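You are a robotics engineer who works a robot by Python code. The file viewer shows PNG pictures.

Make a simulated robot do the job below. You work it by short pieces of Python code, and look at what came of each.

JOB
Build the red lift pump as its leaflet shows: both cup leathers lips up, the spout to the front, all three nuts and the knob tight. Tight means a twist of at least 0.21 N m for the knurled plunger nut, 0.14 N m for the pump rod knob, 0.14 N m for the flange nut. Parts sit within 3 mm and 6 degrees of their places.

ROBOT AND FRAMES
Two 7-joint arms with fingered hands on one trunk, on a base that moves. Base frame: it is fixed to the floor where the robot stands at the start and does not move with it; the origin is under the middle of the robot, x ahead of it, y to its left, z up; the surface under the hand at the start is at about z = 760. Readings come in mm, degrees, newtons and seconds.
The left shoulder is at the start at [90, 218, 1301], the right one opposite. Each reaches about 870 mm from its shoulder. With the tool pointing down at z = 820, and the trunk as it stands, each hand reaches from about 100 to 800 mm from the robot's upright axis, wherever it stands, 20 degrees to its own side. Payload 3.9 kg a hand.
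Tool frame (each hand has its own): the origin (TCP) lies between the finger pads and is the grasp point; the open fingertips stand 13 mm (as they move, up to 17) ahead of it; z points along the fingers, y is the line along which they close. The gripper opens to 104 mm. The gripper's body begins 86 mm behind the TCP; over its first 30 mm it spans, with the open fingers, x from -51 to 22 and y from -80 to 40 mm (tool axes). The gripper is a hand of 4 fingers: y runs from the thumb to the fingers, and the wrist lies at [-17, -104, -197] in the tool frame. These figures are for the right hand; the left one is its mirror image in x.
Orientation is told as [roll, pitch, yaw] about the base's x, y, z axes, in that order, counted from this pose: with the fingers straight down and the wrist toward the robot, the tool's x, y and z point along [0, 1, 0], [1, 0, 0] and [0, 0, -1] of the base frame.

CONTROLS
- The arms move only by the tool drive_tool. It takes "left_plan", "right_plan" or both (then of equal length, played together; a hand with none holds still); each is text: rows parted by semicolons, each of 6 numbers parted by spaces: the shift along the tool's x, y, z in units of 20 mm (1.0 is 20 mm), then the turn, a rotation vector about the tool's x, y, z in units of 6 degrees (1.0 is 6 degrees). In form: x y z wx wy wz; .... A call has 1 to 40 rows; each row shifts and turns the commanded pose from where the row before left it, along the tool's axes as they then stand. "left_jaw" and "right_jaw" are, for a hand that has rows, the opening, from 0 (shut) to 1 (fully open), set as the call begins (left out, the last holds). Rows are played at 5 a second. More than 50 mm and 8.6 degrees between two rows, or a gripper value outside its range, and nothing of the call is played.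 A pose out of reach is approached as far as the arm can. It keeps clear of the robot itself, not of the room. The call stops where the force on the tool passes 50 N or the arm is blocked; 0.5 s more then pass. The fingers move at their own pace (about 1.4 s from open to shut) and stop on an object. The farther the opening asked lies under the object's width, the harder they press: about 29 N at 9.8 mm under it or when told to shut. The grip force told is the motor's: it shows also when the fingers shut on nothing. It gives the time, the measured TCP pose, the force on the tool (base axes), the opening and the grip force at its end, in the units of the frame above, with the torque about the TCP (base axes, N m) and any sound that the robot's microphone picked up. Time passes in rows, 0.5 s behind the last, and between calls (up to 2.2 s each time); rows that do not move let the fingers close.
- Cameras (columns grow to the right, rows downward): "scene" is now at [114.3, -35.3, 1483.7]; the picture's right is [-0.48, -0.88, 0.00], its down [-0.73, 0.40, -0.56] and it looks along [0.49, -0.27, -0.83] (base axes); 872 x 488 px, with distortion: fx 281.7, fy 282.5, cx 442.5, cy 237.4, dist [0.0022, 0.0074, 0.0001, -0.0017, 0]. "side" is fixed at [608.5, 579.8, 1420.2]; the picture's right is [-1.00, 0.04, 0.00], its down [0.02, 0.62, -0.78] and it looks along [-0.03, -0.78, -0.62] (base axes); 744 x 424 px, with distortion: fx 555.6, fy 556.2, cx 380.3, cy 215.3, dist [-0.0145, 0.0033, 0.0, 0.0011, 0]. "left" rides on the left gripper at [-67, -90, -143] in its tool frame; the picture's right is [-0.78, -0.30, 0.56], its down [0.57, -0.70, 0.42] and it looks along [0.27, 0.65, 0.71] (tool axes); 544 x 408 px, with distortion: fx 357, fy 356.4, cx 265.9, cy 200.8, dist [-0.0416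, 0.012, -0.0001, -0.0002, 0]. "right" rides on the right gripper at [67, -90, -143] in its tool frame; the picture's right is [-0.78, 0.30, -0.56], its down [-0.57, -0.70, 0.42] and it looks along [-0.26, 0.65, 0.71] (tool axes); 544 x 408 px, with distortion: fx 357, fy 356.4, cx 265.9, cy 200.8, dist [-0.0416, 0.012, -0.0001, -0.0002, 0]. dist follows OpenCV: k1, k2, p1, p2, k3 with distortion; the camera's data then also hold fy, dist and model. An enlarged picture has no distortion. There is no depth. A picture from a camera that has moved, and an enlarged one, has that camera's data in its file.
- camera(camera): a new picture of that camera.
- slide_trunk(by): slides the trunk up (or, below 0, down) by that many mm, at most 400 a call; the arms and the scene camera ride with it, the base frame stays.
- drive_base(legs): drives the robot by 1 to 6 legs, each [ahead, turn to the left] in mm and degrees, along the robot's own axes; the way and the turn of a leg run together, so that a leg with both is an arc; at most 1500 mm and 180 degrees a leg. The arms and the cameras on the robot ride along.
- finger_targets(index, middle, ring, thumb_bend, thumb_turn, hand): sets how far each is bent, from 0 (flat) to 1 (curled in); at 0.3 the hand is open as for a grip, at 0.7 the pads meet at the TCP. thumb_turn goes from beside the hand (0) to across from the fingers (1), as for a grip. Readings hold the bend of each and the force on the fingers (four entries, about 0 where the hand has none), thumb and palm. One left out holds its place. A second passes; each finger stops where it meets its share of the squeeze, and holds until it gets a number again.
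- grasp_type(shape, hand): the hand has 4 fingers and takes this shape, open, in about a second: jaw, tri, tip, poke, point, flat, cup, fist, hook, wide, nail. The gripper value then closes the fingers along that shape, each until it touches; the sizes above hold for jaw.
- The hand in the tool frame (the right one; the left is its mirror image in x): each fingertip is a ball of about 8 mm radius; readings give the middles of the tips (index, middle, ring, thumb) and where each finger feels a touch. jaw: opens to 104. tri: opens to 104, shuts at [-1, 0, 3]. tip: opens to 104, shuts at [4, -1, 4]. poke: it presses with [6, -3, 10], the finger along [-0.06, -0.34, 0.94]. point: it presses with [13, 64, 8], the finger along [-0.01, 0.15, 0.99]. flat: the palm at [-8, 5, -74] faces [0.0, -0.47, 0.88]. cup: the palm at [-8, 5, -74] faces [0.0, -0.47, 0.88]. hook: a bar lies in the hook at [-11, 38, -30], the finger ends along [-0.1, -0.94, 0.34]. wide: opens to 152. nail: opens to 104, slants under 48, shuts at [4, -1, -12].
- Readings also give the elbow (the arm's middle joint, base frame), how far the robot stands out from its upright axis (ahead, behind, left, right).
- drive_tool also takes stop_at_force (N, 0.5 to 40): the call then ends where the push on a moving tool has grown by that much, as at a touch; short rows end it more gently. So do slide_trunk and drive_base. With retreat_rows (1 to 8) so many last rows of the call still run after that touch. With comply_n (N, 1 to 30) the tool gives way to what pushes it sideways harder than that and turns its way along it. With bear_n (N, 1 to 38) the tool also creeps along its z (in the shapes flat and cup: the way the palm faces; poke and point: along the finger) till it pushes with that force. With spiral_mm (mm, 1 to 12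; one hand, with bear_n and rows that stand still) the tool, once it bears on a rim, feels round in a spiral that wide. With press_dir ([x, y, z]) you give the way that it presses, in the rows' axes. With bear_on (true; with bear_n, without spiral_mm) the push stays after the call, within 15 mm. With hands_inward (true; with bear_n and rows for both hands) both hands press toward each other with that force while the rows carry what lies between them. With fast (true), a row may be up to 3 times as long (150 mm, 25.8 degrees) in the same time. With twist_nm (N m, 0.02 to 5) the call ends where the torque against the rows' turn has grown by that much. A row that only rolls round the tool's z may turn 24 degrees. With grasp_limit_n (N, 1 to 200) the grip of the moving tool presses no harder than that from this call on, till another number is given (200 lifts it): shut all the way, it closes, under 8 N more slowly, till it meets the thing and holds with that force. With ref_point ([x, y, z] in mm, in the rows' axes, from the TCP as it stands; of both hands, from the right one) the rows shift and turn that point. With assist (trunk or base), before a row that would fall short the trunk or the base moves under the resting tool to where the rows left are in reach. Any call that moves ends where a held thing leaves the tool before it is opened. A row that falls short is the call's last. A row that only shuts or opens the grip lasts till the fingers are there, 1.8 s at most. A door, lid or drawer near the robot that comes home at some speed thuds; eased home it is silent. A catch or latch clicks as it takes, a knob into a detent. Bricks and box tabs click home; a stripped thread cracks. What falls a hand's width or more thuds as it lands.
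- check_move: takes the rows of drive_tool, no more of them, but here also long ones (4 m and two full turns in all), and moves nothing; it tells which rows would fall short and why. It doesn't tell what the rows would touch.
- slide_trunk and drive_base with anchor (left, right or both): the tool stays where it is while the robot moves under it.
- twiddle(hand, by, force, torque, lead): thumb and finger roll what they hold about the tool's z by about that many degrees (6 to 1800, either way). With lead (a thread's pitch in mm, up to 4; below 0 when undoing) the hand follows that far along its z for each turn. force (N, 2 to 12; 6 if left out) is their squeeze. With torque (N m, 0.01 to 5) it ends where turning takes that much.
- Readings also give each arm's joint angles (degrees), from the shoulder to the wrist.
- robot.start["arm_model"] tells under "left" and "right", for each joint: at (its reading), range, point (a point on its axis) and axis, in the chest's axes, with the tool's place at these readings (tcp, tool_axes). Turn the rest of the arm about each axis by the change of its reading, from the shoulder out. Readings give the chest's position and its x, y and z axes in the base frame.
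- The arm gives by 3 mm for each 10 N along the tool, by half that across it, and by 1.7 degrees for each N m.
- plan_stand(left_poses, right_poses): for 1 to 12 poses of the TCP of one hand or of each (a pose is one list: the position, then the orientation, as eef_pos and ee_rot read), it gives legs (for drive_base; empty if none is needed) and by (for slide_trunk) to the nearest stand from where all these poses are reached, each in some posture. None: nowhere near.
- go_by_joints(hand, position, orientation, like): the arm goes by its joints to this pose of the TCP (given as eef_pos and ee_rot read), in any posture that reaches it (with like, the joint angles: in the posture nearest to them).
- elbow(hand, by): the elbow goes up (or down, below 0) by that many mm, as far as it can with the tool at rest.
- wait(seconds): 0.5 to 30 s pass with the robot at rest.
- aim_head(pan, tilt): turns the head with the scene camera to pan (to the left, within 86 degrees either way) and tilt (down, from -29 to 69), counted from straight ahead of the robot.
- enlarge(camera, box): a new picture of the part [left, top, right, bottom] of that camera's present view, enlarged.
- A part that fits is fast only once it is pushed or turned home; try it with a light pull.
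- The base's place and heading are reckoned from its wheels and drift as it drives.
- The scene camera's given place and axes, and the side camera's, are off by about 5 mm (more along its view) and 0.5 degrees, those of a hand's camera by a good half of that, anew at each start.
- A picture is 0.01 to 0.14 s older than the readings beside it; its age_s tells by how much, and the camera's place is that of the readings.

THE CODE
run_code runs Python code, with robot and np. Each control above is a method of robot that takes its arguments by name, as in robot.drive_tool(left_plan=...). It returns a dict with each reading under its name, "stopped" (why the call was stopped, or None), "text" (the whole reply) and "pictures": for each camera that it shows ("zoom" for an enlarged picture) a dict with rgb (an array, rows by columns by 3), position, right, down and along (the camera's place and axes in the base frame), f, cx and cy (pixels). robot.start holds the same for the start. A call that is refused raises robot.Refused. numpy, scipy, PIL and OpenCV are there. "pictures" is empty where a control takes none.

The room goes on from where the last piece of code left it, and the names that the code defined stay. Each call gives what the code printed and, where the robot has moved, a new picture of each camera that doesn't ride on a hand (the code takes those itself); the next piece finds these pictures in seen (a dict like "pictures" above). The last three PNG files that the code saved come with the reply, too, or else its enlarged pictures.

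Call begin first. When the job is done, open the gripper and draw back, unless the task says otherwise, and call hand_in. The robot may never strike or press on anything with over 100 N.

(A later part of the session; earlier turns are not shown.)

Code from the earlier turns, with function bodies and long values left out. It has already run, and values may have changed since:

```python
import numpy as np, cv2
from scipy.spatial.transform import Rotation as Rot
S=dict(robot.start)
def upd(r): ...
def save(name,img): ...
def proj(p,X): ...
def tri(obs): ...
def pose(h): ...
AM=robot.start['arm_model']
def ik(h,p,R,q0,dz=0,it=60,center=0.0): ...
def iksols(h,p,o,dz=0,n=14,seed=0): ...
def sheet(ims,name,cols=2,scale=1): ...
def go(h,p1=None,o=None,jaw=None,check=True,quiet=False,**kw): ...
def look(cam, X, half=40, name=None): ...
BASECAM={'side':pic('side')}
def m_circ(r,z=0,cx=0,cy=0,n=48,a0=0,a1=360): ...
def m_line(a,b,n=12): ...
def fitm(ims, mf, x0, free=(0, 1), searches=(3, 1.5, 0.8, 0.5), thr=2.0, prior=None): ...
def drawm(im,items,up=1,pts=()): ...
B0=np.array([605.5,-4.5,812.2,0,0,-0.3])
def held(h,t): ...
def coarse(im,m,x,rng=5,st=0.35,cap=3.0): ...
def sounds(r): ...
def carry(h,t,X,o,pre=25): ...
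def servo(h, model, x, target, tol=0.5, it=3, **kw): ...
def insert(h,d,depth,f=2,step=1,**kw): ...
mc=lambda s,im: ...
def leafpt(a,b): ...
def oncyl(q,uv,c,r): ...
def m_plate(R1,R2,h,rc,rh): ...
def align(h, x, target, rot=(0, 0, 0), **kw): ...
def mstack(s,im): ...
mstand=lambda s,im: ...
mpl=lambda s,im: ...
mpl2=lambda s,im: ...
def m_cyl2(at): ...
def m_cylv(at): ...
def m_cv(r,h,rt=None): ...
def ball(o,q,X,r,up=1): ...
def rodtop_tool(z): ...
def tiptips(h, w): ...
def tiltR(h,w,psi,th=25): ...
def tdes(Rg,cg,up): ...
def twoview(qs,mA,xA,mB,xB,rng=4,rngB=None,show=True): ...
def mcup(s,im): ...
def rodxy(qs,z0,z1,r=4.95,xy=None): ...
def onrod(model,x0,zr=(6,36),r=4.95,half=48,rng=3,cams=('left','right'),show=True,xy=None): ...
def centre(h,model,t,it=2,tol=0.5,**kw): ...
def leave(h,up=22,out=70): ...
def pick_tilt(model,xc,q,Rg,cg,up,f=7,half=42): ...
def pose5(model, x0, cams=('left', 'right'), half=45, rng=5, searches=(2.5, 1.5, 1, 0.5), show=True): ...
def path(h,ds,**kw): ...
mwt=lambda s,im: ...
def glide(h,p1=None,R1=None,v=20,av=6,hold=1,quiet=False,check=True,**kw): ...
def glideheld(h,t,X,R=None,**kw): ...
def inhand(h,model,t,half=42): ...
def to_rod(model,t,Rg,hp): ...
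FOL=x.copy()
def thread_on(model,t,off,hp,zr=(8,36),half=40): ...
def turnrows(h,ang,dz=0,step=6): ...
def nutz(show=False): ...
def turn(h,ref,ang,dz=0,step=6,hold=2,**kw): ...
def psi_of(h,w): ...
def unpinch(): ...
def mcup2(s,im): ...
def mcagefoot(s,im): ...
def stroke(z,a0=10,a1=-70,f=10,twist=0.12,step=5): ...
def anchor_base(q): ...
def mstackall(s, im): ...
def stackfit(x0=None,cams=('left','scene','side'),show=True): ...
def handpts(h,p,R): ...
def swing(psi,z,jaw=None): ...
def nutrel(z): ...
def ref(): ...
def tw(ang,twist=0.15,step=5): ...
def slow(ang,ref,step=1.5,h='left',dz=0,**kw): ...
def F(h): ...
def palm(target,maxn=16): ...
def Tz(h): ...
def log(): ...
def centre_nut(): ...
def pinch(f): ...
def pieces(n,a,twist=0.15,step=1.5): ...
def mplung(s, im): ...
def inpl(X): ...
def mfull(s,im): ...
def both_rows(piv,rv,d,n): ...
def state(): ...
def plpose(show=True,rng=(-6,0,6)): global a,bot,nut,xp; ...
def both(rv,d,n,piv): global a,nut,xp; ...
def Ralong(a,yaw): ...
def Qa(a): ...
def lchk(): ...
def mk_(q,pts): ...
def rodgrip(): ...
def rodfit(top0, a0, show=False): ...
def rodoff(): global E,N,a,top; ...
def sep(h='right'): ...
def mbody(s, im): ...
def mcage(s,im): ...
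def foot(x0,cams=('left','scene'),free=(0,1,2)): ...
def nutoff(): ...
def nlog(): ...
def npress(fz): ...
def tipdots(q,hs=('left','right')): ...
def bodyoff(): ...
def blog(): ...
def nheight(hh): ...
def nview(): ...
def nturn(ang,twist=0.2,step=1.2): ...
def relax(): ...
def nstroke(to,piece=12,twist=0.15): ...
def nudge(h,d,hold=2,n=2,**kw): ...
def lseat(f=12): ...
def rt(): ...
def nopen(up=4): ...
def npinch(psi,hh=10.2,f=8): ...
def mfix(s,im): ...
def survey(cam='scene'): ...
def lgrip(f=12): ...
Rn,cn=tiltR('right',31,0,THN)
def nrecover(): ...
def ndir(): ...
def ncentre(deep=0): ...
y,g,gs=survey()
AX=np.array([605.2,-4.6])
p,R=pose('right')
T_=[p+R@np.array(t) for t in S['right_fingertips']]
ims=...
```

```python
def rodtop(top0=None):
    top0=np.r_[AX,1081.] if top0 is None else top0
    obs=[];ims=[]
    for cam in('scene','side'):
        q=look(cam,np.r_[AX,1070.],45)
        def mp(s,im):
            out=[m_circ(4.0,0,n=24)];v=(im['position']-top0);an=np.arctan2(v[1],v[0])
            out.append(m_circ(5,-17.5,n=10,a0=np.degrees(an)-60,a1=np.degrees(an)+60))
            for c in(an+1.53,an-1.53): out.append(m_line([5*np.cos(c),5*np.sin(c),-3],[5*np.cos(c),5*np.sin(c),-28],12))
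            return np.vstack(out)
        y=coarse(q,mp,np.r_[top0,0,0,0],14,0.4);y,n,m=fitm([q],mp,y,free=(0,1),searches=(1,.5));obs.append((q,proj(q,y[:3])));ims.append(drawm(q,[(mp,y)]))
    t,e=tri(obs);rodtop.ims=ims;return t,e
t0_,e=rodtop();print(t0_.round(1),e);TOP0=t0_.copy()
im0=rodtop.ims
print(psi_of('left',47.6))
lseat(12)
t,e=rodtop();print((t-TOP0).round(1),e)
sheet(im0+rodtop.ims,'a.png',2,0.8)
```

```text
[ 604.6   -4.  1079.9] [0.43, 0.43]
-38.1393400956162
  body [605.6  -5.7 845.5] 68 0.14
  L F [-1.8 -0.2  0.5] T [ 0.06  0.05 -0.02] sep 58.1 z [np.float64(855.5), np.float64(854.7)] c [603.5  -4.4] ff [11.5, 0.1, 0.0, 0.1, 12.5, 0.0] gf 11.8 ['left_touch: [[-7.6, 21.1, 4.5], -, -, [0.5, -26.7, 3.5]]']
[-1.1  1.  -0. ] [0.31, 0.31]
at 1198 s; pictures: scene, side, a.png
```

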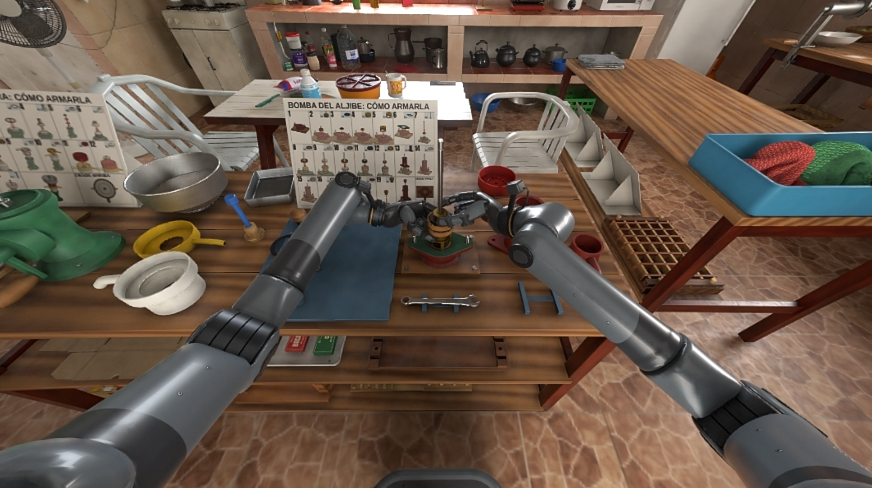

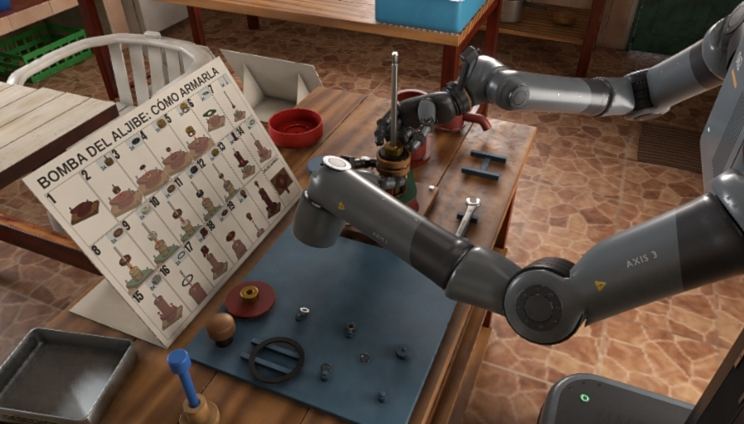

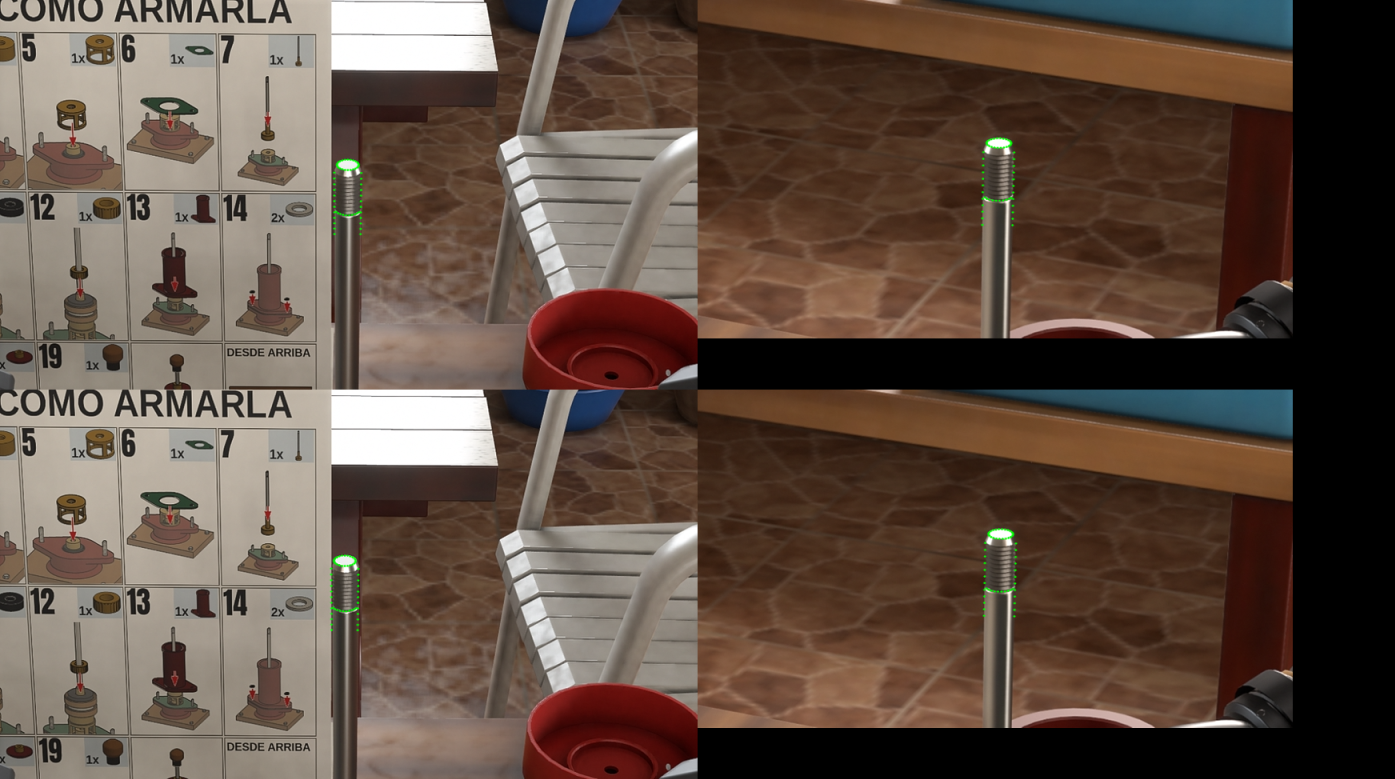

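```python
def tl():
    t,e=rodtop();d=t-TOP0;print('   top',d.round(1));return d
AX=np.array([604.2,-3.7])
ncentre(2.5);nheight(10.3);ncentre(2.5)
nlog();tl()
print(held('right',cn))
go('right',jaw=0.0,check=False,quiet=True,hold=1,grasp_limit_n=4);nlog();print(rt());tl()
a1=nview()
upd(robot.wait(seconds=1));nlog();print(rt());tl();blog()
sheet(a1+nview(),'a.png',3,1)
```

```text
centred [-0.6 -0.1] 76
  centred [-0.3 -0.2] 78
  psi -0 F [-0.  -0.2 -0.7] Tz -0.03 sep 59.6 h [np.float64(9.3), np.float64(12.4)] ff [0.1 0.  0.1] gf 0.0 
   top [-0.8  0.8 -0.1]
[604.92  -1.22 910.19]
  psi -0 F [ 0.9 -0.1  0.2] Tz -0.02 sep 39.6 h [np.float64(10.3), np.float64(10.0)] ff [4.  0.1 2.8] gf 3.9 
['right_touch: [[7.7, 15.6, 3.8], -, -, [0.5, -14.8, 2.3]]']
   top [-1.1  0.8 -0.1]
  psi -0 F [1.5 0.  0.4] Tz -0.05 sep 39.6 h [np.float64(10.3), np.float64(10.0)] ff [4.3 0.  2.6] gf 4.2 
['right_touch: [[8.1, 15.0, 3.7], -, -, [0.8, -14.0, 2.3]]']
   top [-1.2  1.  -0. ]
  L F [-1.6  0.3  1. ] T [ 0.04  0.01 -0.01] sep 58.1 z [np.float64(855.5), np.float64(854.7)] c [603.5  -4.5] ff [11.5, 0.0, 0.1, 0.1, 12.6, 0.1] gf 11.9 ['left_touch: [[-8.2, 20.7, 3.9], -, -, [0.5, -26.3, 3.0]]']
at 1205 s; pictures: scene, side, a.png
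```

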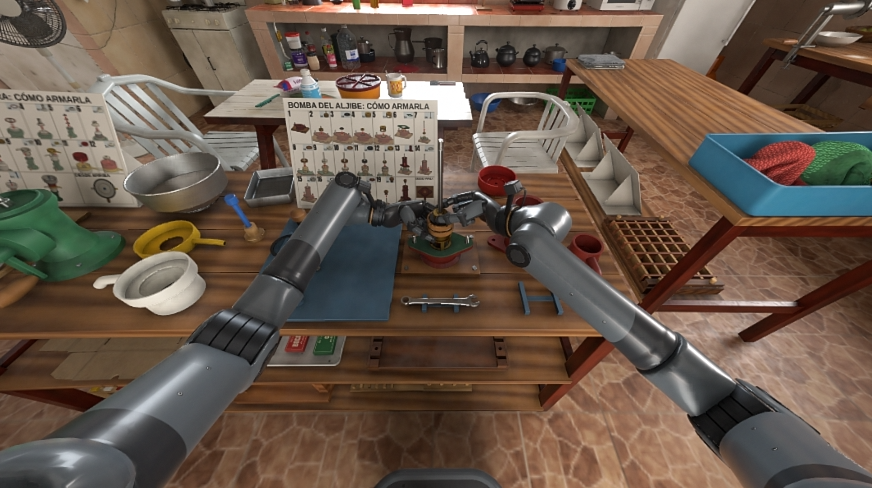

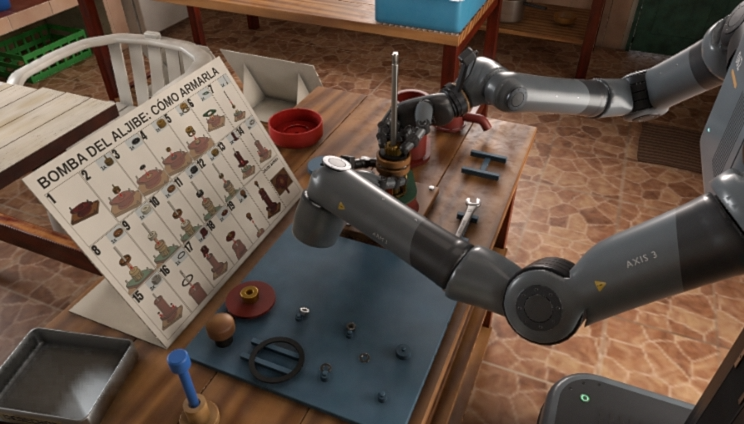

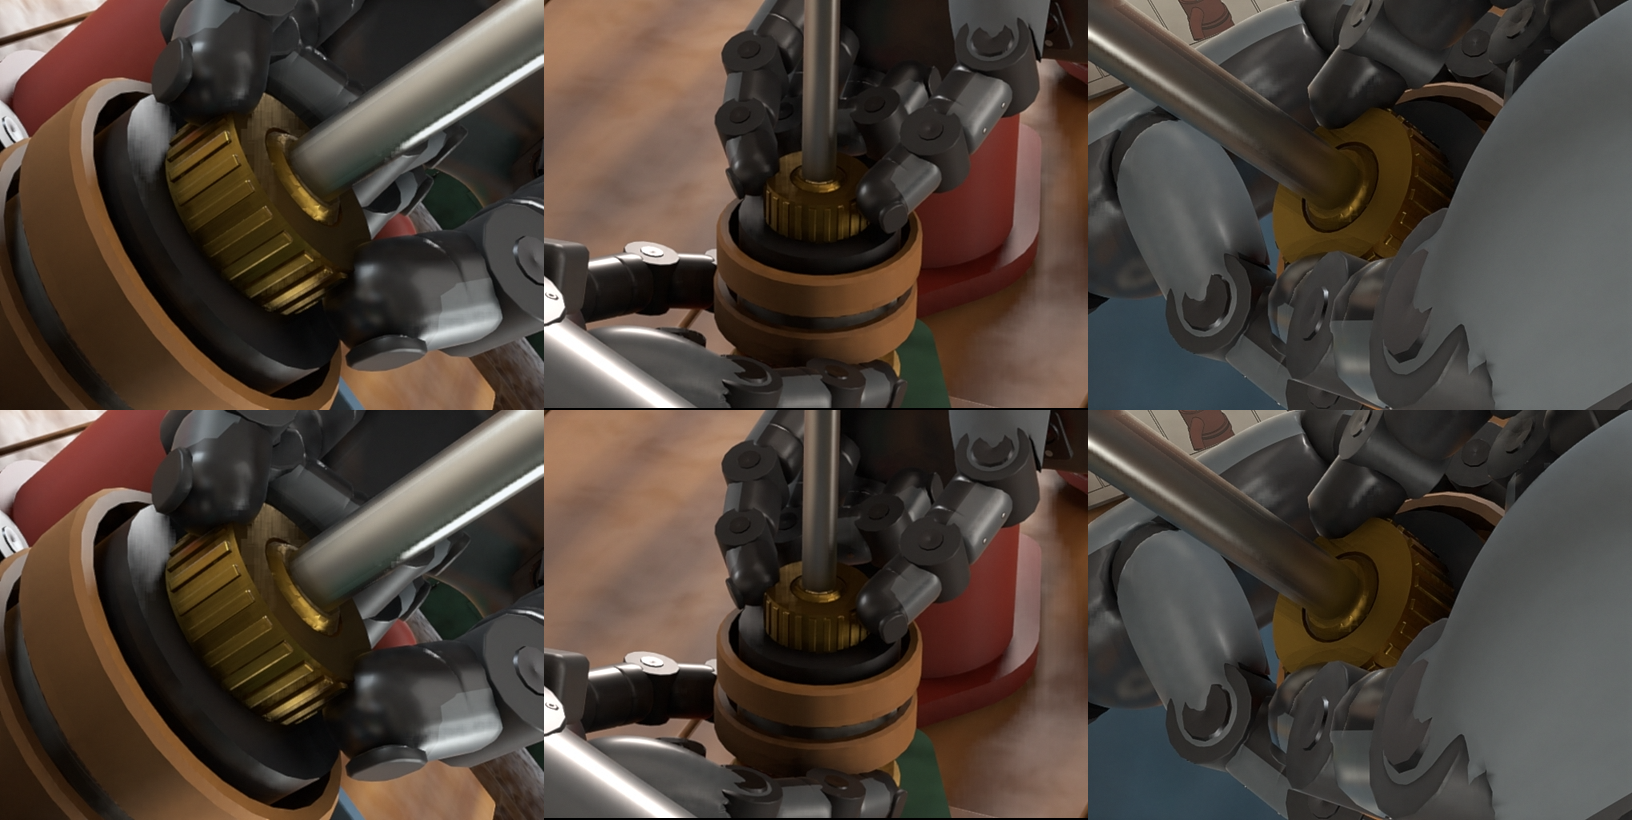

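```python
def bturn(ang,twist=0.25,step=1.5):
    c=np.array(S['left_fingertips'])[[0,3]].mean(0)
    r=slow(ang,c,step=step,h='left',twist_nm=twist);sounds(r);print('  left psi %.1f'%psi_of('left',47.6),r['stopped'] or '');blog();return nlog()
bturn(17);print(rt());tl()
sheet(nview(),'a.png',3,1)
```

```text
left psi -21.5 
  L F [-2.9  0.3  0.4] T [ 0.05 -0.04 -0.11] sep 59.2 z [np.float64(854.6), np.float64(854.2)] c [604.6  -3.8] ff [10.1, 0.0, 0.4, 0.1, 11.8, 0.0] gf 11.9 ['left_touch: [[-8.2, 20.4, 3.7], -, [30.9, -13.1, -49.4], [0.9, -25.9, 2.4]]']
  psi -0 F [ 2.3 -1.  11. ] Tz 0.02 sep 23.8 h [np.float64(19.6), np.float64(19.7)] ff [2.8 0.  1.3] gf 3.6 
['right_touch: [[6.1, 5.8, 4.1], -, -, [4.5, -4.8, 2.6]]']
   top [-0.8  2.3 -0.2]
at 1209 s; pictures: scene, side, a.png
```

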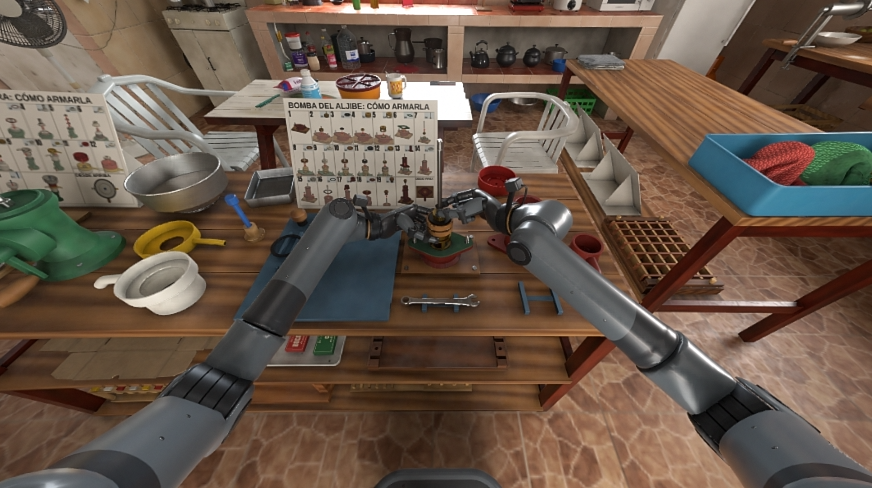

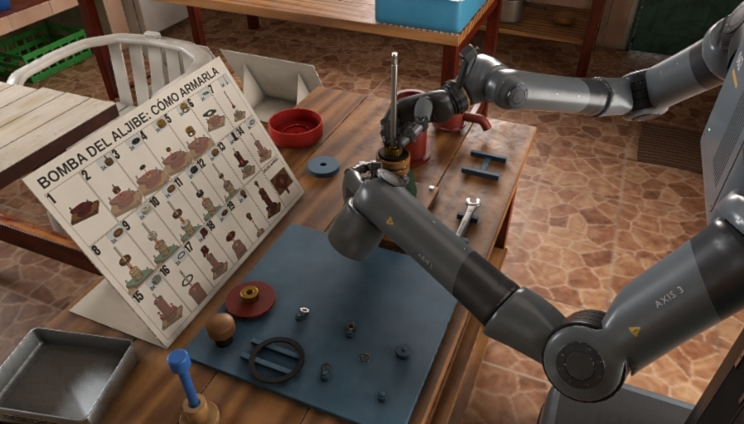

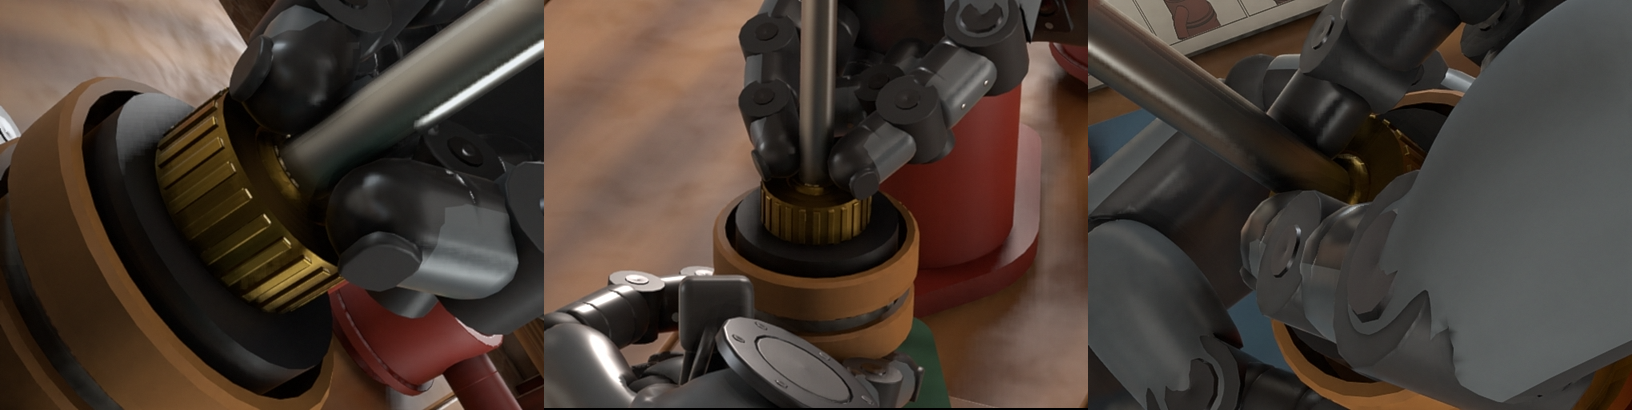

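```python
q0=np.array(S['right_joint angles']);print(q0,np.array(AM['right']['range']).T)
for th in(72,60,45,35):
    for rng_ in(range(0,-61,-15),range(15,61,15)):
        q=q0.copy()
        for ps in rng_:
            Rg,c=tiltR('right',14,ps,th);p=np.r_[AX,919]-Rg@c
            q,e,m,pts=ik('right',p,Rg,q,center=0.1);print(th,ps,q.round(0),'e %.1f m %.0f'%(e,m),'elbow',pts[3].round(0),'wrist',pts[5].round(0))
nutz();sheet([nutz.img],'a.png',1)
```

```text
[ 23.2  38.8 -32.5 112.7  49.7 -36.7  85. ] [[ -66.  -23. -147.    2. -164. -115. -172.]
 [ 170.  147.  147.  144.  164.  115.  172.]]
72 0 [ 22.  34. -28. 114.  47. -48.  88.] e 0.0 m 30 elbow [ 207. -361.  894.] wrist [ 493. -185.  996.]
72 -15 [ 14.  19. -27. 118.  18. -55. 100.] e 0.0 m 26 elbow [ 170. -297.  848.] wrist [ 450. -150.  996.]
72 -30 [  9.   6. -30. 117.  -8. -59. 111.] e 0.0 m 27 elbow [ 143. -237.  830.] wrist [ 417. -105.  996.]
72 -45 [  7.  -2. -34. 112. -31. -64. 125.] e 0.0 m 21 elbow [ 131. -195.  829.] wrist [397. -53. 996.]
72 -60 [ 10.  -7. -38. 104. -48. -72. 141.] e 0.0 m 16 elbow [ 139. -166.  834.] wrist [391.   2. 996.]
72 15 [ 33.  43. -32. 105.  79. -45.  66.] e 0.0 m 39 elbow [ 246. -390.  945.] wrist [ 544. -208.  996.]
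72 30 [ 39.  35. -25.  90.  95. -62.  43.] e 0.0 m 53 elbow [ 277. -354.  947.] wrist [ 599. -216.  997.]
72 45 [ 48.  28. -24.  71. 102. -79.  27.] e 0.0 m 36 elbow [ 317. -312.  970.] wrist [ 654. -211.  997.]
72 60 [ 63.  19. -22.  43. 103. -95.   9.] e 0.0 m 20 elbow [ 359. -249. 1023.] wrist [ 706. -191.  997.]
60 0 [ 28.  36. -31. 115.  41. -58.  91.] e 0.0 m 29 elbow [ 231. -365.  913.] wrist [ 493. -164. 1033.]
60 -15 [ 21.  22. -30. 118.  16. -68. 102.] e 0.0 m 26 elbow [ 205. -309.  867.] wrist [ 455. -130. 1033.]
60 -30 [ 17.   9. -32. 116.  -7. -75. 109.] e 0.0 m 28 elbow [ 183. -243.  843.] wrist [ 428.  -87. 1033.]
60 -45 [ 16.  -1. -34. 111. -27. -80. 119.] e 0.0 m 22 elbow [ 171. -192.  840.] wrist [ 412.  -39. 1033.]
60 -60 [ 17.  -9. -36. 103. -42. -87. 131.] e 0.0 m 14 elbow [ 172. -154.  847.] wrist [ 409.   12. 1033.]
60 15 [ 38.  46. -37. 108.  69. -50.  73.] e 0.0 m 36 elbow [ 262. -396.  970.] wrist [ 538. -188. 1033.]
60 30 [ 43.  42. -34.  96.  89. -59.  48.] e 0.0 m 48 elbow [ 287. -374.  978.] wrist [ 588. -198. 1033.]
60 45 [ 50.  34. -31.  80.  98. -73.  28.] e 0.0 m 42 elbow [ 318. -334.  988.] wrist [ 639. -196. 1033.]
60 60 [ 61.  27. -31.  59. 103. -87.  11.] e 0.0 m 28 elbow [ 351. -284. 1018.] wrist [ 688. -180. 1033.]
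45 0 [ 37.  39. -39. 115.  38. -69.  94.] e 0.0 m 29 elbow [ 267. -367.  947.] wrist [ 493. -129. 1071.]
45 -15 [ 33.  28. -37. 116.  19. -81. 105.] e 0.0 m 28 elbow [ 256. -325.  908.] wrist [ 464.  -96. 1071.]
45 -30 [ 28.  12. -35. 113.  -2. -92. 108.] e 0.0 m 23 elbow [ 237. -251.  872.] wrist [ 445.  -57. 1071.]
45 -45 [ 26.  -3. -33. 106. -23. -97. 112.] e 0.0 m 18 elbow [ 218. -180.  862.] wrist [ 437.  -14. 1071.]
45 -60 [  27.  -12.  -32.   97.  -37. -102.  121.] e 0.0 m 11 elbow [ 213. -134.  871.] wrist [ 440.   30. 1071.]
45 15 [ 44.  47. -42. 110.  58. -59.  78.] e 0.0 m 34 elbow [ 282. -392.  992.] wrist [ 529. -154. 1071.]
45 30 [ 50.  47. -43. 102.  78. -58.  55.] e 0.0 m 42 elbow [ 299. -385. 1013.] wrist [ 571. -168. 1071.]
45 45 [ 54.  42. -40.  89.  91. -67.  32.] e 0.0 m 48 elbow [ 320. -358. 1017.] wrist [ 614. -171. 1071.]
45 60 [ 60.  34. -39.  74.  99. -78.  13.] e 0.0 m 37 elbow [ 344. -318. 1028.] wrist [ 657. -163. 1071.]
35 0 [ 45.  41. -45. 114.  37. -76.  96.] e 0.0 m 30 elbow [ 292. -365.  975.] wrist [ 493. -102. 1090.]
35 -15 [ 43.  33. -45. 114.  24. -88. 108.] e 0.0 m 27 elbow [ 292. -334.  949.] wrist [ 472.  -69. 1090.]
35 -30 [  39.   19.  -41.  110.    7. -101.  112.] e 0.0 m 14 elbow [ 281. -271.  910.] wrist [ 459.  -33. 1090.]
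35 -45 [  34.   -1.  -34.  101.  -18. -107.  110.] e 0.0 m 8 elbow [ 252. -182.  883.] wrist [ 456.    6. 1090.]
35 -60 [  34.  -14.  -29.   91.  -35. -110.  115.] e 0.0 m 5 elbow [ 237. -122.  891.] wrist [ 464.   44. 1090.]
35 15 [ 50.  47. -47. 111.  53. -65.  80.] e 0.0 m 33 elbow [ 297. -385. 1009.] wrist [ 522. -127. 1090.]
35 30 [ 54.  49. -49. 105.  70. -60.  59.] e 0.0 m 39 elbow [ 307. -386. 1032.] wrist [ 557. -144. 1090.]
35 45 [ 58.  46. -47.  95.  85. -63.  36.] e 0.0 m 49 elbow [ 322. -369. 1038.] wrist [ 595. -151. 1090.]
35 60 [ 61.  39. -44.  83.  94. -72.  15.] e 0.0 m 43 elbow [ 340. -337. 1039.] wrist [ 633. -149. 1090.]
  nut top over follower 12.64 9 0.03 43 0.18 cup seen at [-1.1 -0.5]
at 1209 s; pictures: a.png
```

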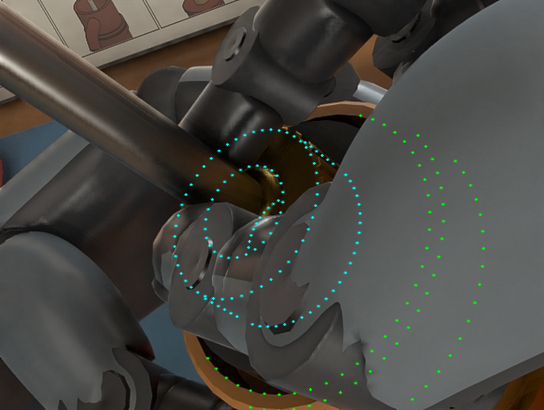

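```python
AX=np.array([604.6,-2.4])
p,R=pose('right');c=np.array(S['right_fingertips'])[[0,3]].mean(0);print(p+R@c,c)
def rturn(ang,twist=0.3,step=1.5,**kw):
    p,R=pose('right');c=np.array(S['right_fingertips'])[[0,3]].mean(0);X=p+R@c
    ref=R.T@(np.r_[AX,X[2]]-p)
    r=slow(ang,ref,step=step,h='right',twist_nm=twist,**kw);sounds(r);o=nlog();return o
b0=look('left',np.r_[AX,903],26)['rgb']
rturn(-15);blog();tl();b1=look('left',np.r_[AX,903],26)['rgb']
if not S['stopped']:
    rturn(-15);blog();tl()
b2=look('left',np.r_[AX,903],26)['rgb']
sheet([b0,b1,b2],'a.png',3,1)
```

```text
[604.34  -0.7  919.08] [ 5.95 -0.4   3.05]
  psi -15 F [ 0.9  0.5 11.4] Tz 0.10 sep 22.9 h [np.float64(20.4), np.float64(18.2)] ff [11.2  0.1  7. ] gf 3.7 
  L F [-1.5 -1.   0.3] T [-0.   -0.04 -0.07] sep 59.2 z [np.float64(854.7), np.float64(854.3)] c [604.8  -4.1] ff [11.4, 0.0, 0.5, 0.0, 12.4, 0.0] gf 11.6 ['left_touch: [[-8.5, 20.9, 4.0], -, [30.8, -13.8, -49.8], [-0.2, -25.9, 1.7]]']
   top [-0.3  2.  -0.2]
  psi -30 F [ 1.9  1.4 11.6] Tz -0.02 sep 23.4 h [np.float64(20.3), np.float64(20.3)] ff [11.4  0.1  3.3] gf 4.0 
  L F [-2.  -0.8  0.8] T [-0.01 -0.03 -0.07] sep 59.2 z [np.float64(854.6), np.float64(854.2)] c [603.7  -4.1] ff [11.3, 0.1, 0.3, 0.1, 12.6, 0.1] gf 11.4 ['left_touch: [[-8.2, 21.1, 2.2], -, -, [-0.5, -25.4, 2.1]]']
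   top [-0.2  1.7 -0.2]
at 1215 s; pictures: scene, side, a.png
```

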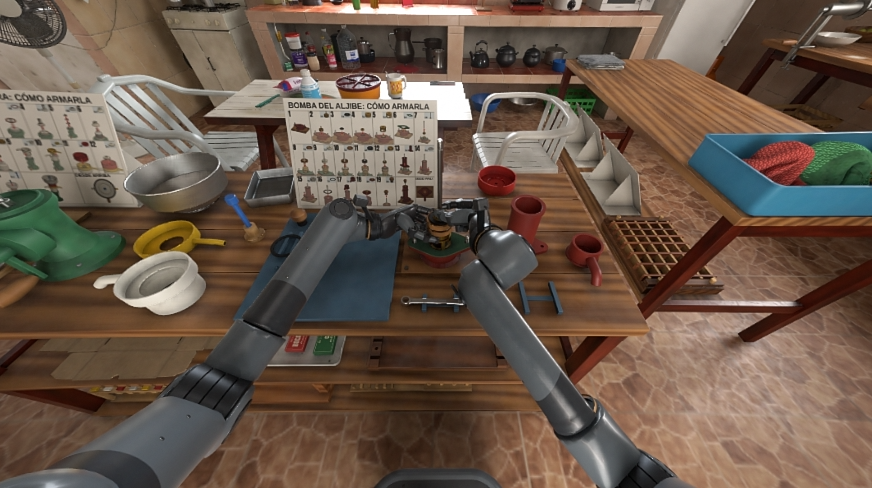

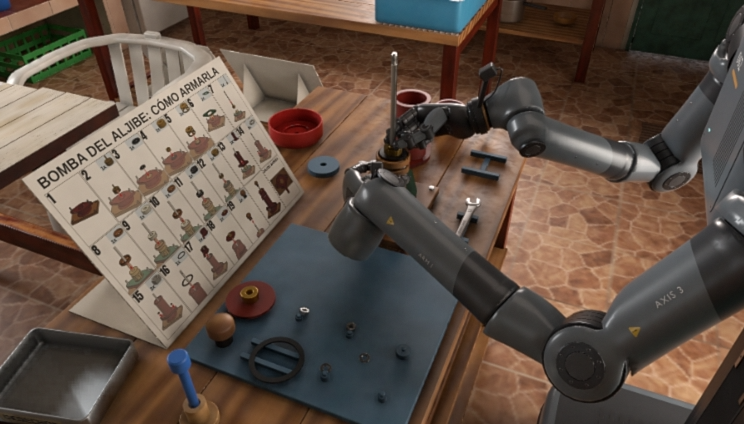

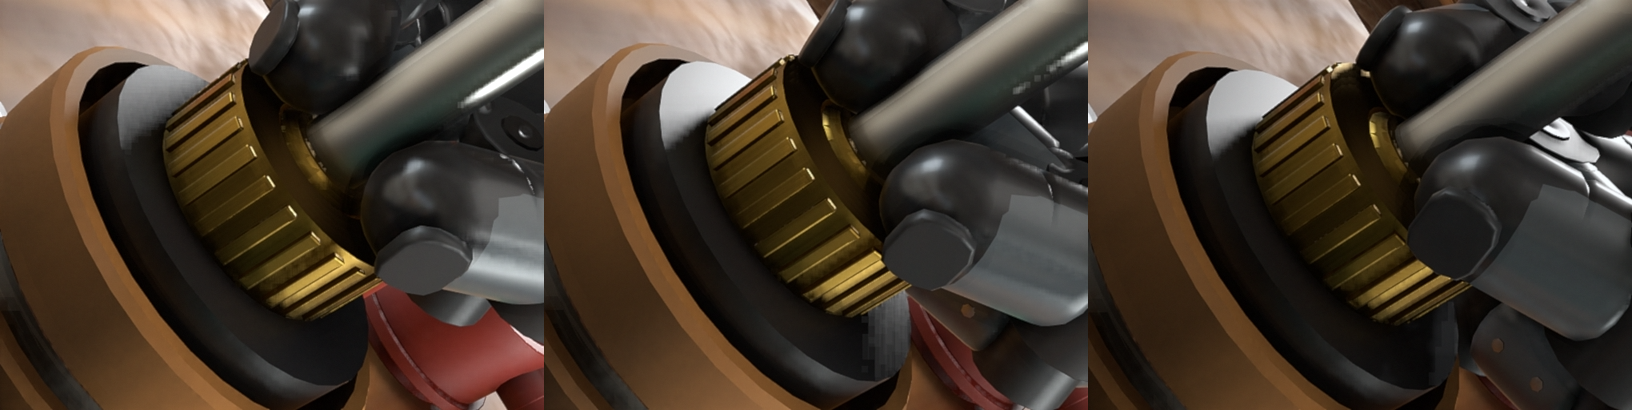

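```python
bs=[look('left',np.r_[AX,903],20)['rgb']]
for k in range(2):
    rturn(-5)
    bs.append(look('left',np.r_[AX,903],20)['rgb'])
    if S['stopped']: break
blog();tl()
sheet(bs,'a.png',3,1)
```

```text
psi -35 F [ 3.4  2.2 12.1] Tz 0.06 sep 22.9 h [np.float64(20.6), np.float64(19.5)] ff [13.4  0.2  4. ] gf 3.5 
  psi -40 F [ 2.8  3.3 11.3] Tz 0.06 sep 23.0 h [np.float64(20.6), np.float64(19.2)] ff [12.8  0.   4.8] gf 3.7 
  L F [-2.3 -2.4 -0.3] T [ 0.04 -0.05 -0.05] sep 59.2 z [np.float64(854.7), np.float64(854.3)] c [603.6  -4.2] ff [11.5, 0.0, 0.3, 0.0, 12.5, 0.1] gf 12.1 ['left_touch: [[-7.3, 21.1, 2.8], -, [31.6, -13.9, -51.1], [-0.2, -26.0, 2.2]]']
   top [-0.5  1.3 -0.2]
at 1218 s; pictures: scene, side, a.png
```

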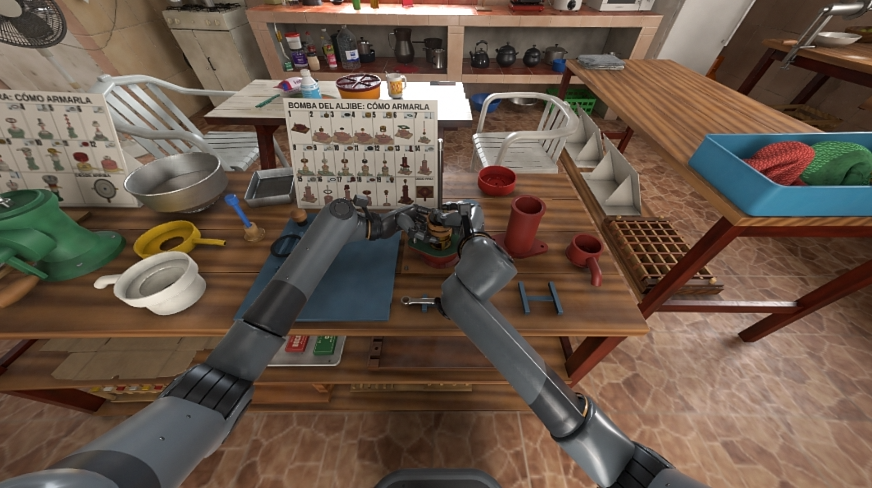

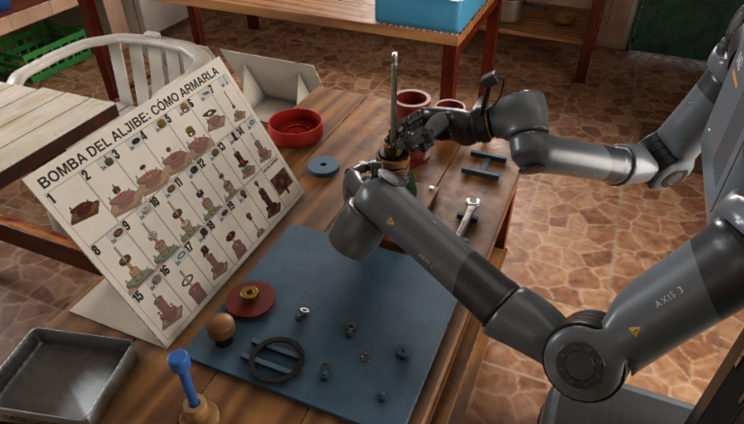

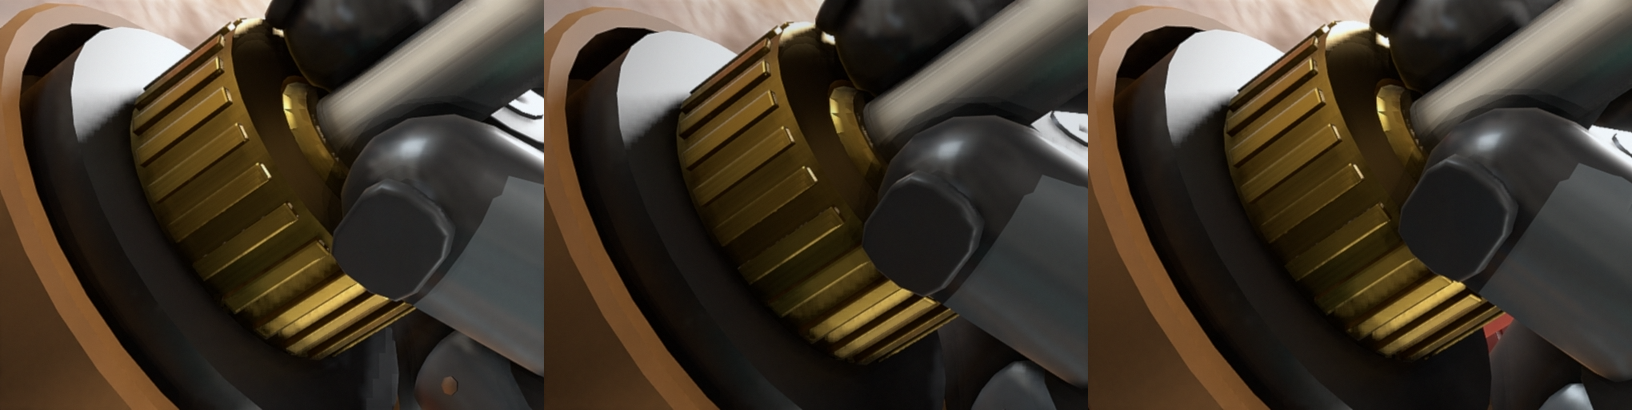

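```python
for k in range(4):
    f=nudge('right',[0,0,2.0],n=2,hold=1);print(f.round(1),'h %.1f'%(held('right',cn)[2]-FOL[2]), S['right_gripper_width'])
    if f[2]<1.5: break
go('right',jaw=0.42,check=False,quiet=True,hold=1)
nudge('right',[0,0,8],n=2,hold=0);tl()
glide('right',pose('right')[0]-ndir()*70+[0,0,40],v=8)
tl();blog()
# level-view candidates
tp=BASECAM['right']['tp'];print(tp)
q0=np.array(S['right_joint angles']);print(q0)
for az in(-20,0,20,40):
  for pit in(90,80,70):
    z=np.array([np.cos(np.radians(az))*np.sin(np.radians(pit)),np.sin(np.radians(az))*np.sin(np.radians(pit)),-np.cos(np.radians(pit))]);y=np.array([-np.sin(np.radians(az)),np.cos(np.radians(az)),0]);R=np.c_[np.cross(y,z),y,z]
    d=R@BASECAM['right']['tR'][2];hd=np.r_[d[:2],0]/np.linalg.norm(d[:2]);C=np.r_[AX,901]-hd*240;p=C-R@tp
    s=iksols('right',p,R,n=6)
    print(az,pit,p.round(0),'cam',C.round(0),[(x[0].round(0).tolist(),round(x[1])) for x in s[:2]])
```

```text
[2.8 2.6 8.8] h 19.0 11.3
[1.4 1.8 5.2] h 19.2 11.3
[0.  0.9 2.3] h 18.3 11.4
[-0.   1.1  2.4] h 19.7 11.5
   top [ 1.7  2.3 -0.2]
right p [558.4 -60.1 962.9] rpy [ 71.1  10.5 -44.7] F [0.5 0.2 0.6] T [ 0.01  0.01 -0.01] w 43.3 gf 0.1 ff [0.0, 0.1, 0.0, 0.1, 0.0, 0.0] stop: None
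   top [ 1.2  2.7 -0.1]
  L F [ 1.4 -0.6  0.6] T [0.01 0.03 0.02] sep 52.0 z [np.float64(855.2), np.float64(853.9)] c [606.2  -3.4] ff [5.7, 0.0, 0.0, 0.0, 5.1, 0.0] gf 5.1 ['left_touch: [[-8.1, 20.1, 4.3], -, -, [1.1, -25.9, 2.3]]']
[  67.  -91. -143.]
[  5.7  19.1 -34.  130.6 -17.6 -65.2 123. ]
-20 90 [548. -57. 968.] cam [382. -93. 901.] [([8.0, 29.0, -46.0, 125.0, -45.0, -44.0, -24.0], 19), ([-20.0, -18.0, -17.0, 127.0, -157.0, 29.0, 48.0], 5)]
-20 80 [555. -55. 942.] cam [380. -88. 901.] [([11.0, 29.0, -47.0, 126.0, -33.0, -50.0, -26.0], 18)]
-20 70 [559. -54. 915.] cam [380. -86. 901.] [([14.0, 31.0, -47.0, 126.0, -22.0, -55.0, -24.0], 18)]
0 90 [570. -73. 968.] cam [ 427. -164.  901.] [([-0.0, 22.0, -11.0, 120.0, -121.0, 28.0, 58.0], 24), ([16.0, 56.0, -44.0, 123.0, -45.0, -18.0, 5.0], 21)]
0 80 [576. -68. 942.] cam [ 423. -159.  901.] [([3.0, 23.0, -10.0, 119.0, -129.0, 36.0, 73.0], 25), ([32.0, 67.0, -59.0, 123.0, -37.0, -24.0, 17.0], 21)]
0 70 [579. -67. 915.] cam [ 422. -158.  901.] [([8.0, 29.0, -12.0, 117.0, -131.0, 42.0, 87.0], 27), ([42.0, 69.0, -68.0, 123.0, -23.0, -25.0, 16.0], 21)]
20 90 [596. -80. 968.] cam [ 493. -215.  901.] [([13.0, 47.0, -26.0, 107.0, -51.0, 23.0, 10.0], 37), ([22.0, 64.0, -44.0, 118.0, 12.0, 9.0, -43.0], 26)]
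20 80 [600. -74. 942.] cam [ 488. -212.  901.] [([20.0, 55.0, -34.0, 105.0, -53.0, 21.0, 25.0], 39), ([31.0, 69.0, -54.0, 118.0, 15.0, 5.0, -35.0], 26)]
20 70 [603. -72. 915.] cam [ 486. -211.  901.] [([29.0, 61.0, -43.0, 103.0, -56.0, 21.0, 38.0], 41), ([45.0, 73.0, -68.0, 116.0, 13.0, 5.0, -21.0], 28)]
40 90 [623. -79. 968.] cam [ 572. -240.  901.] [([28.0, 49.0, -33.0, 87.0, -33.0, 50.0, -3.0], 57), ([40.0, 63.0, -56.0, 93.0, -3.0, 43.0, -22.0], 51)]
40 80 [625. -72. 942.] cam [ 567. -239.  901.] [([32.0, 52.0, -39.0, 86.0, -37.0, 49.0, 8.0], 58), ([43.0, 63.0, -59.0, 91.0, -11.0, 41.0, -8.0], 53)]
40 70 [627. -68. 915.] cam [ 565. -239.  901.] [([35.0, 50.0, -39.0, 82.0, -47.0, 52.0, 21.0], 62), ([47.0, 61.0, -62.0, 87.0, -22.0, 43.0, 7.0], 57)]
at 1227 s; pictures: scene, side, 1879_zoom.png, 1882_zoom.png, 1883_zoom.png
```

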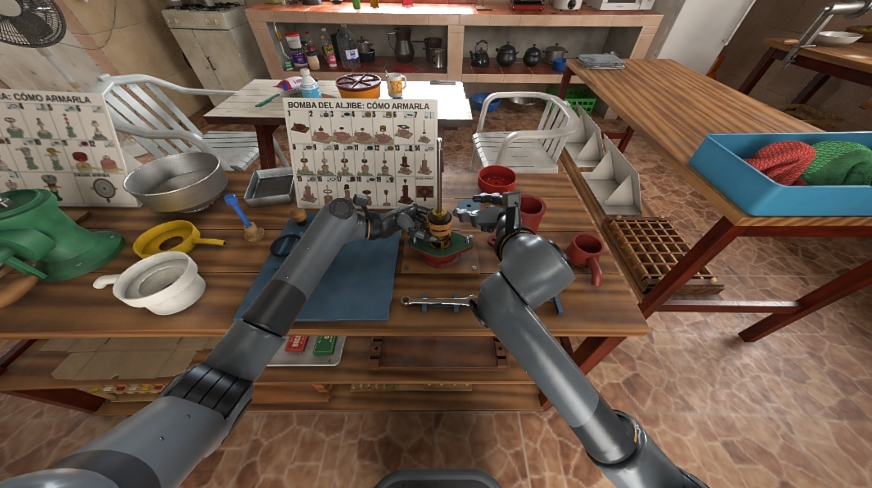

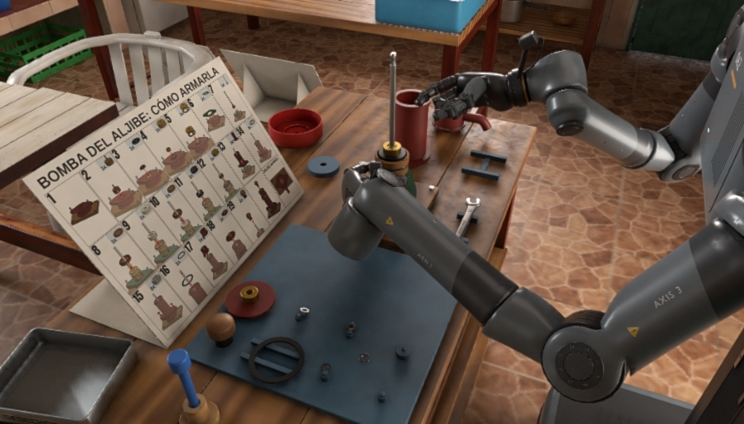

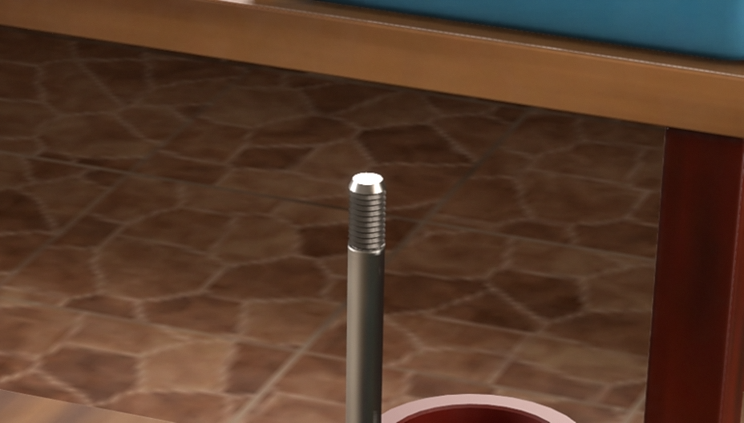

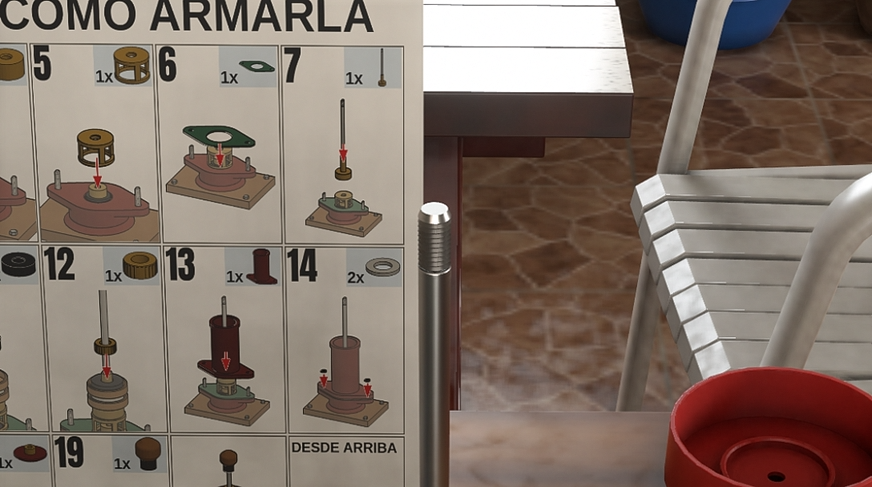

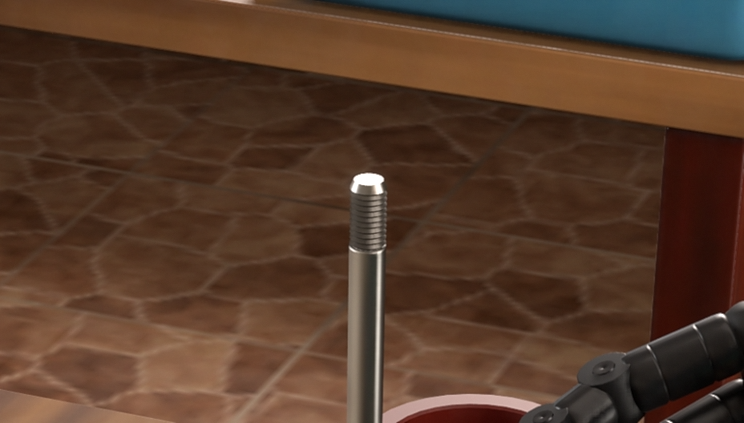

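```python
def Rtd(az,pit):
    a_,b_=np.radians(az),np.radians(pit)
    z=np.array([np.cos(a_)*np.sin(b_),np.sin(a_)*np.sin(b_),-np.cos(b_)]);y=np.array([-np.sin(a_),np.cos(a_),0]);return np.c_[np.cross(y,z),y,z]
Rv=Rtd(-20,90);p,R=pose('right')
rv=Rot.from_matrix(R.T@Rv).as_rotvec();print(np.degrees(rv).round(0))
p1=np.array([530,-120,1010.]);q=np.array(S['right_joint angles'])
for s in np.linspace(0,1,9):
    Rs=R@Rot.from_rotvec(rv*s).as_matrix();ps=p1+(np.array([520,-90,1000.])-p1)*s
    q,e,m,pts=ik('right',ps,Rs,q,center=0.1);print(q.round(0),round(e,1),round(m),'wrist',pts[5].round(0),'cam',(ps+Rs@tp).round(0))
blog()
save('a.png',look('left',np.r_[AX,865],50)['rgb'])
```

```text
[ -33.  -97. -146.]
[  0.  12. -22. 143.  -9. -72. 105.] 0.0 1 wrist [ 329. -190. 1076.] cam [ 401. -152. 1134.]
[  3.  15. -25. 142. -15. -72.  90.] 0.0 2 wrist [ 326. -175. 1081.] cam [ 390. -112. 1126.]
[  5.  19. -29. 141. -21. -71.  75.] 0.0 3 wrist [ 322. -159. 1081.] cam [ 377.  -79. 1105.]
[  6.  22. -33. 140. -27. -69.  60.] 0.0 4 wrist [ 317. -143. 1076.] cam [ 365.  -56. 1073.]
[  7.  25. -36. 139. -32. -66.  44.] 0.0 5 wrist [ 312. -130. 1067.] cam [ 355.  -46. 1036.]
[  8.  29. -39. 138. -36. -62.  29.] 0.0 6 wrist [ 307. -121. 1055.] cam [349. -50. 998.]
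[  8.  32. -42. 137. -39. -58.  13.] 0.0 7 wrist [ 304. -116. 1041.] cam [347. -67. 965.]
[  9.  37. -44. 136. -41. -54.  -3.] 0.0 8 wrist [ 301. -117. 1028.] cam [349. -94. 943.]
[ 10.  42. -47. 136. -40. -51. -20.] 0.0 8 wrist [ 300. -121. 1017.] cam [ 355. -127.  933.]
  L F [ 1.4 -0.6  0.6] T [0.01 0.03 0.02] sep 52.0 z [np.float64(855.2), np.float64(853.9)] c [606.2  -3.4] ff [5.7, 0.0, 0.0, 0.0, 5.1, 0.0] gf 5.1 ['left_touch: [[-8.1, 20.1, 4.3], -, -, [1.1, -25.9, 2.3]]']
at 1227 s; pictures: a.png
```

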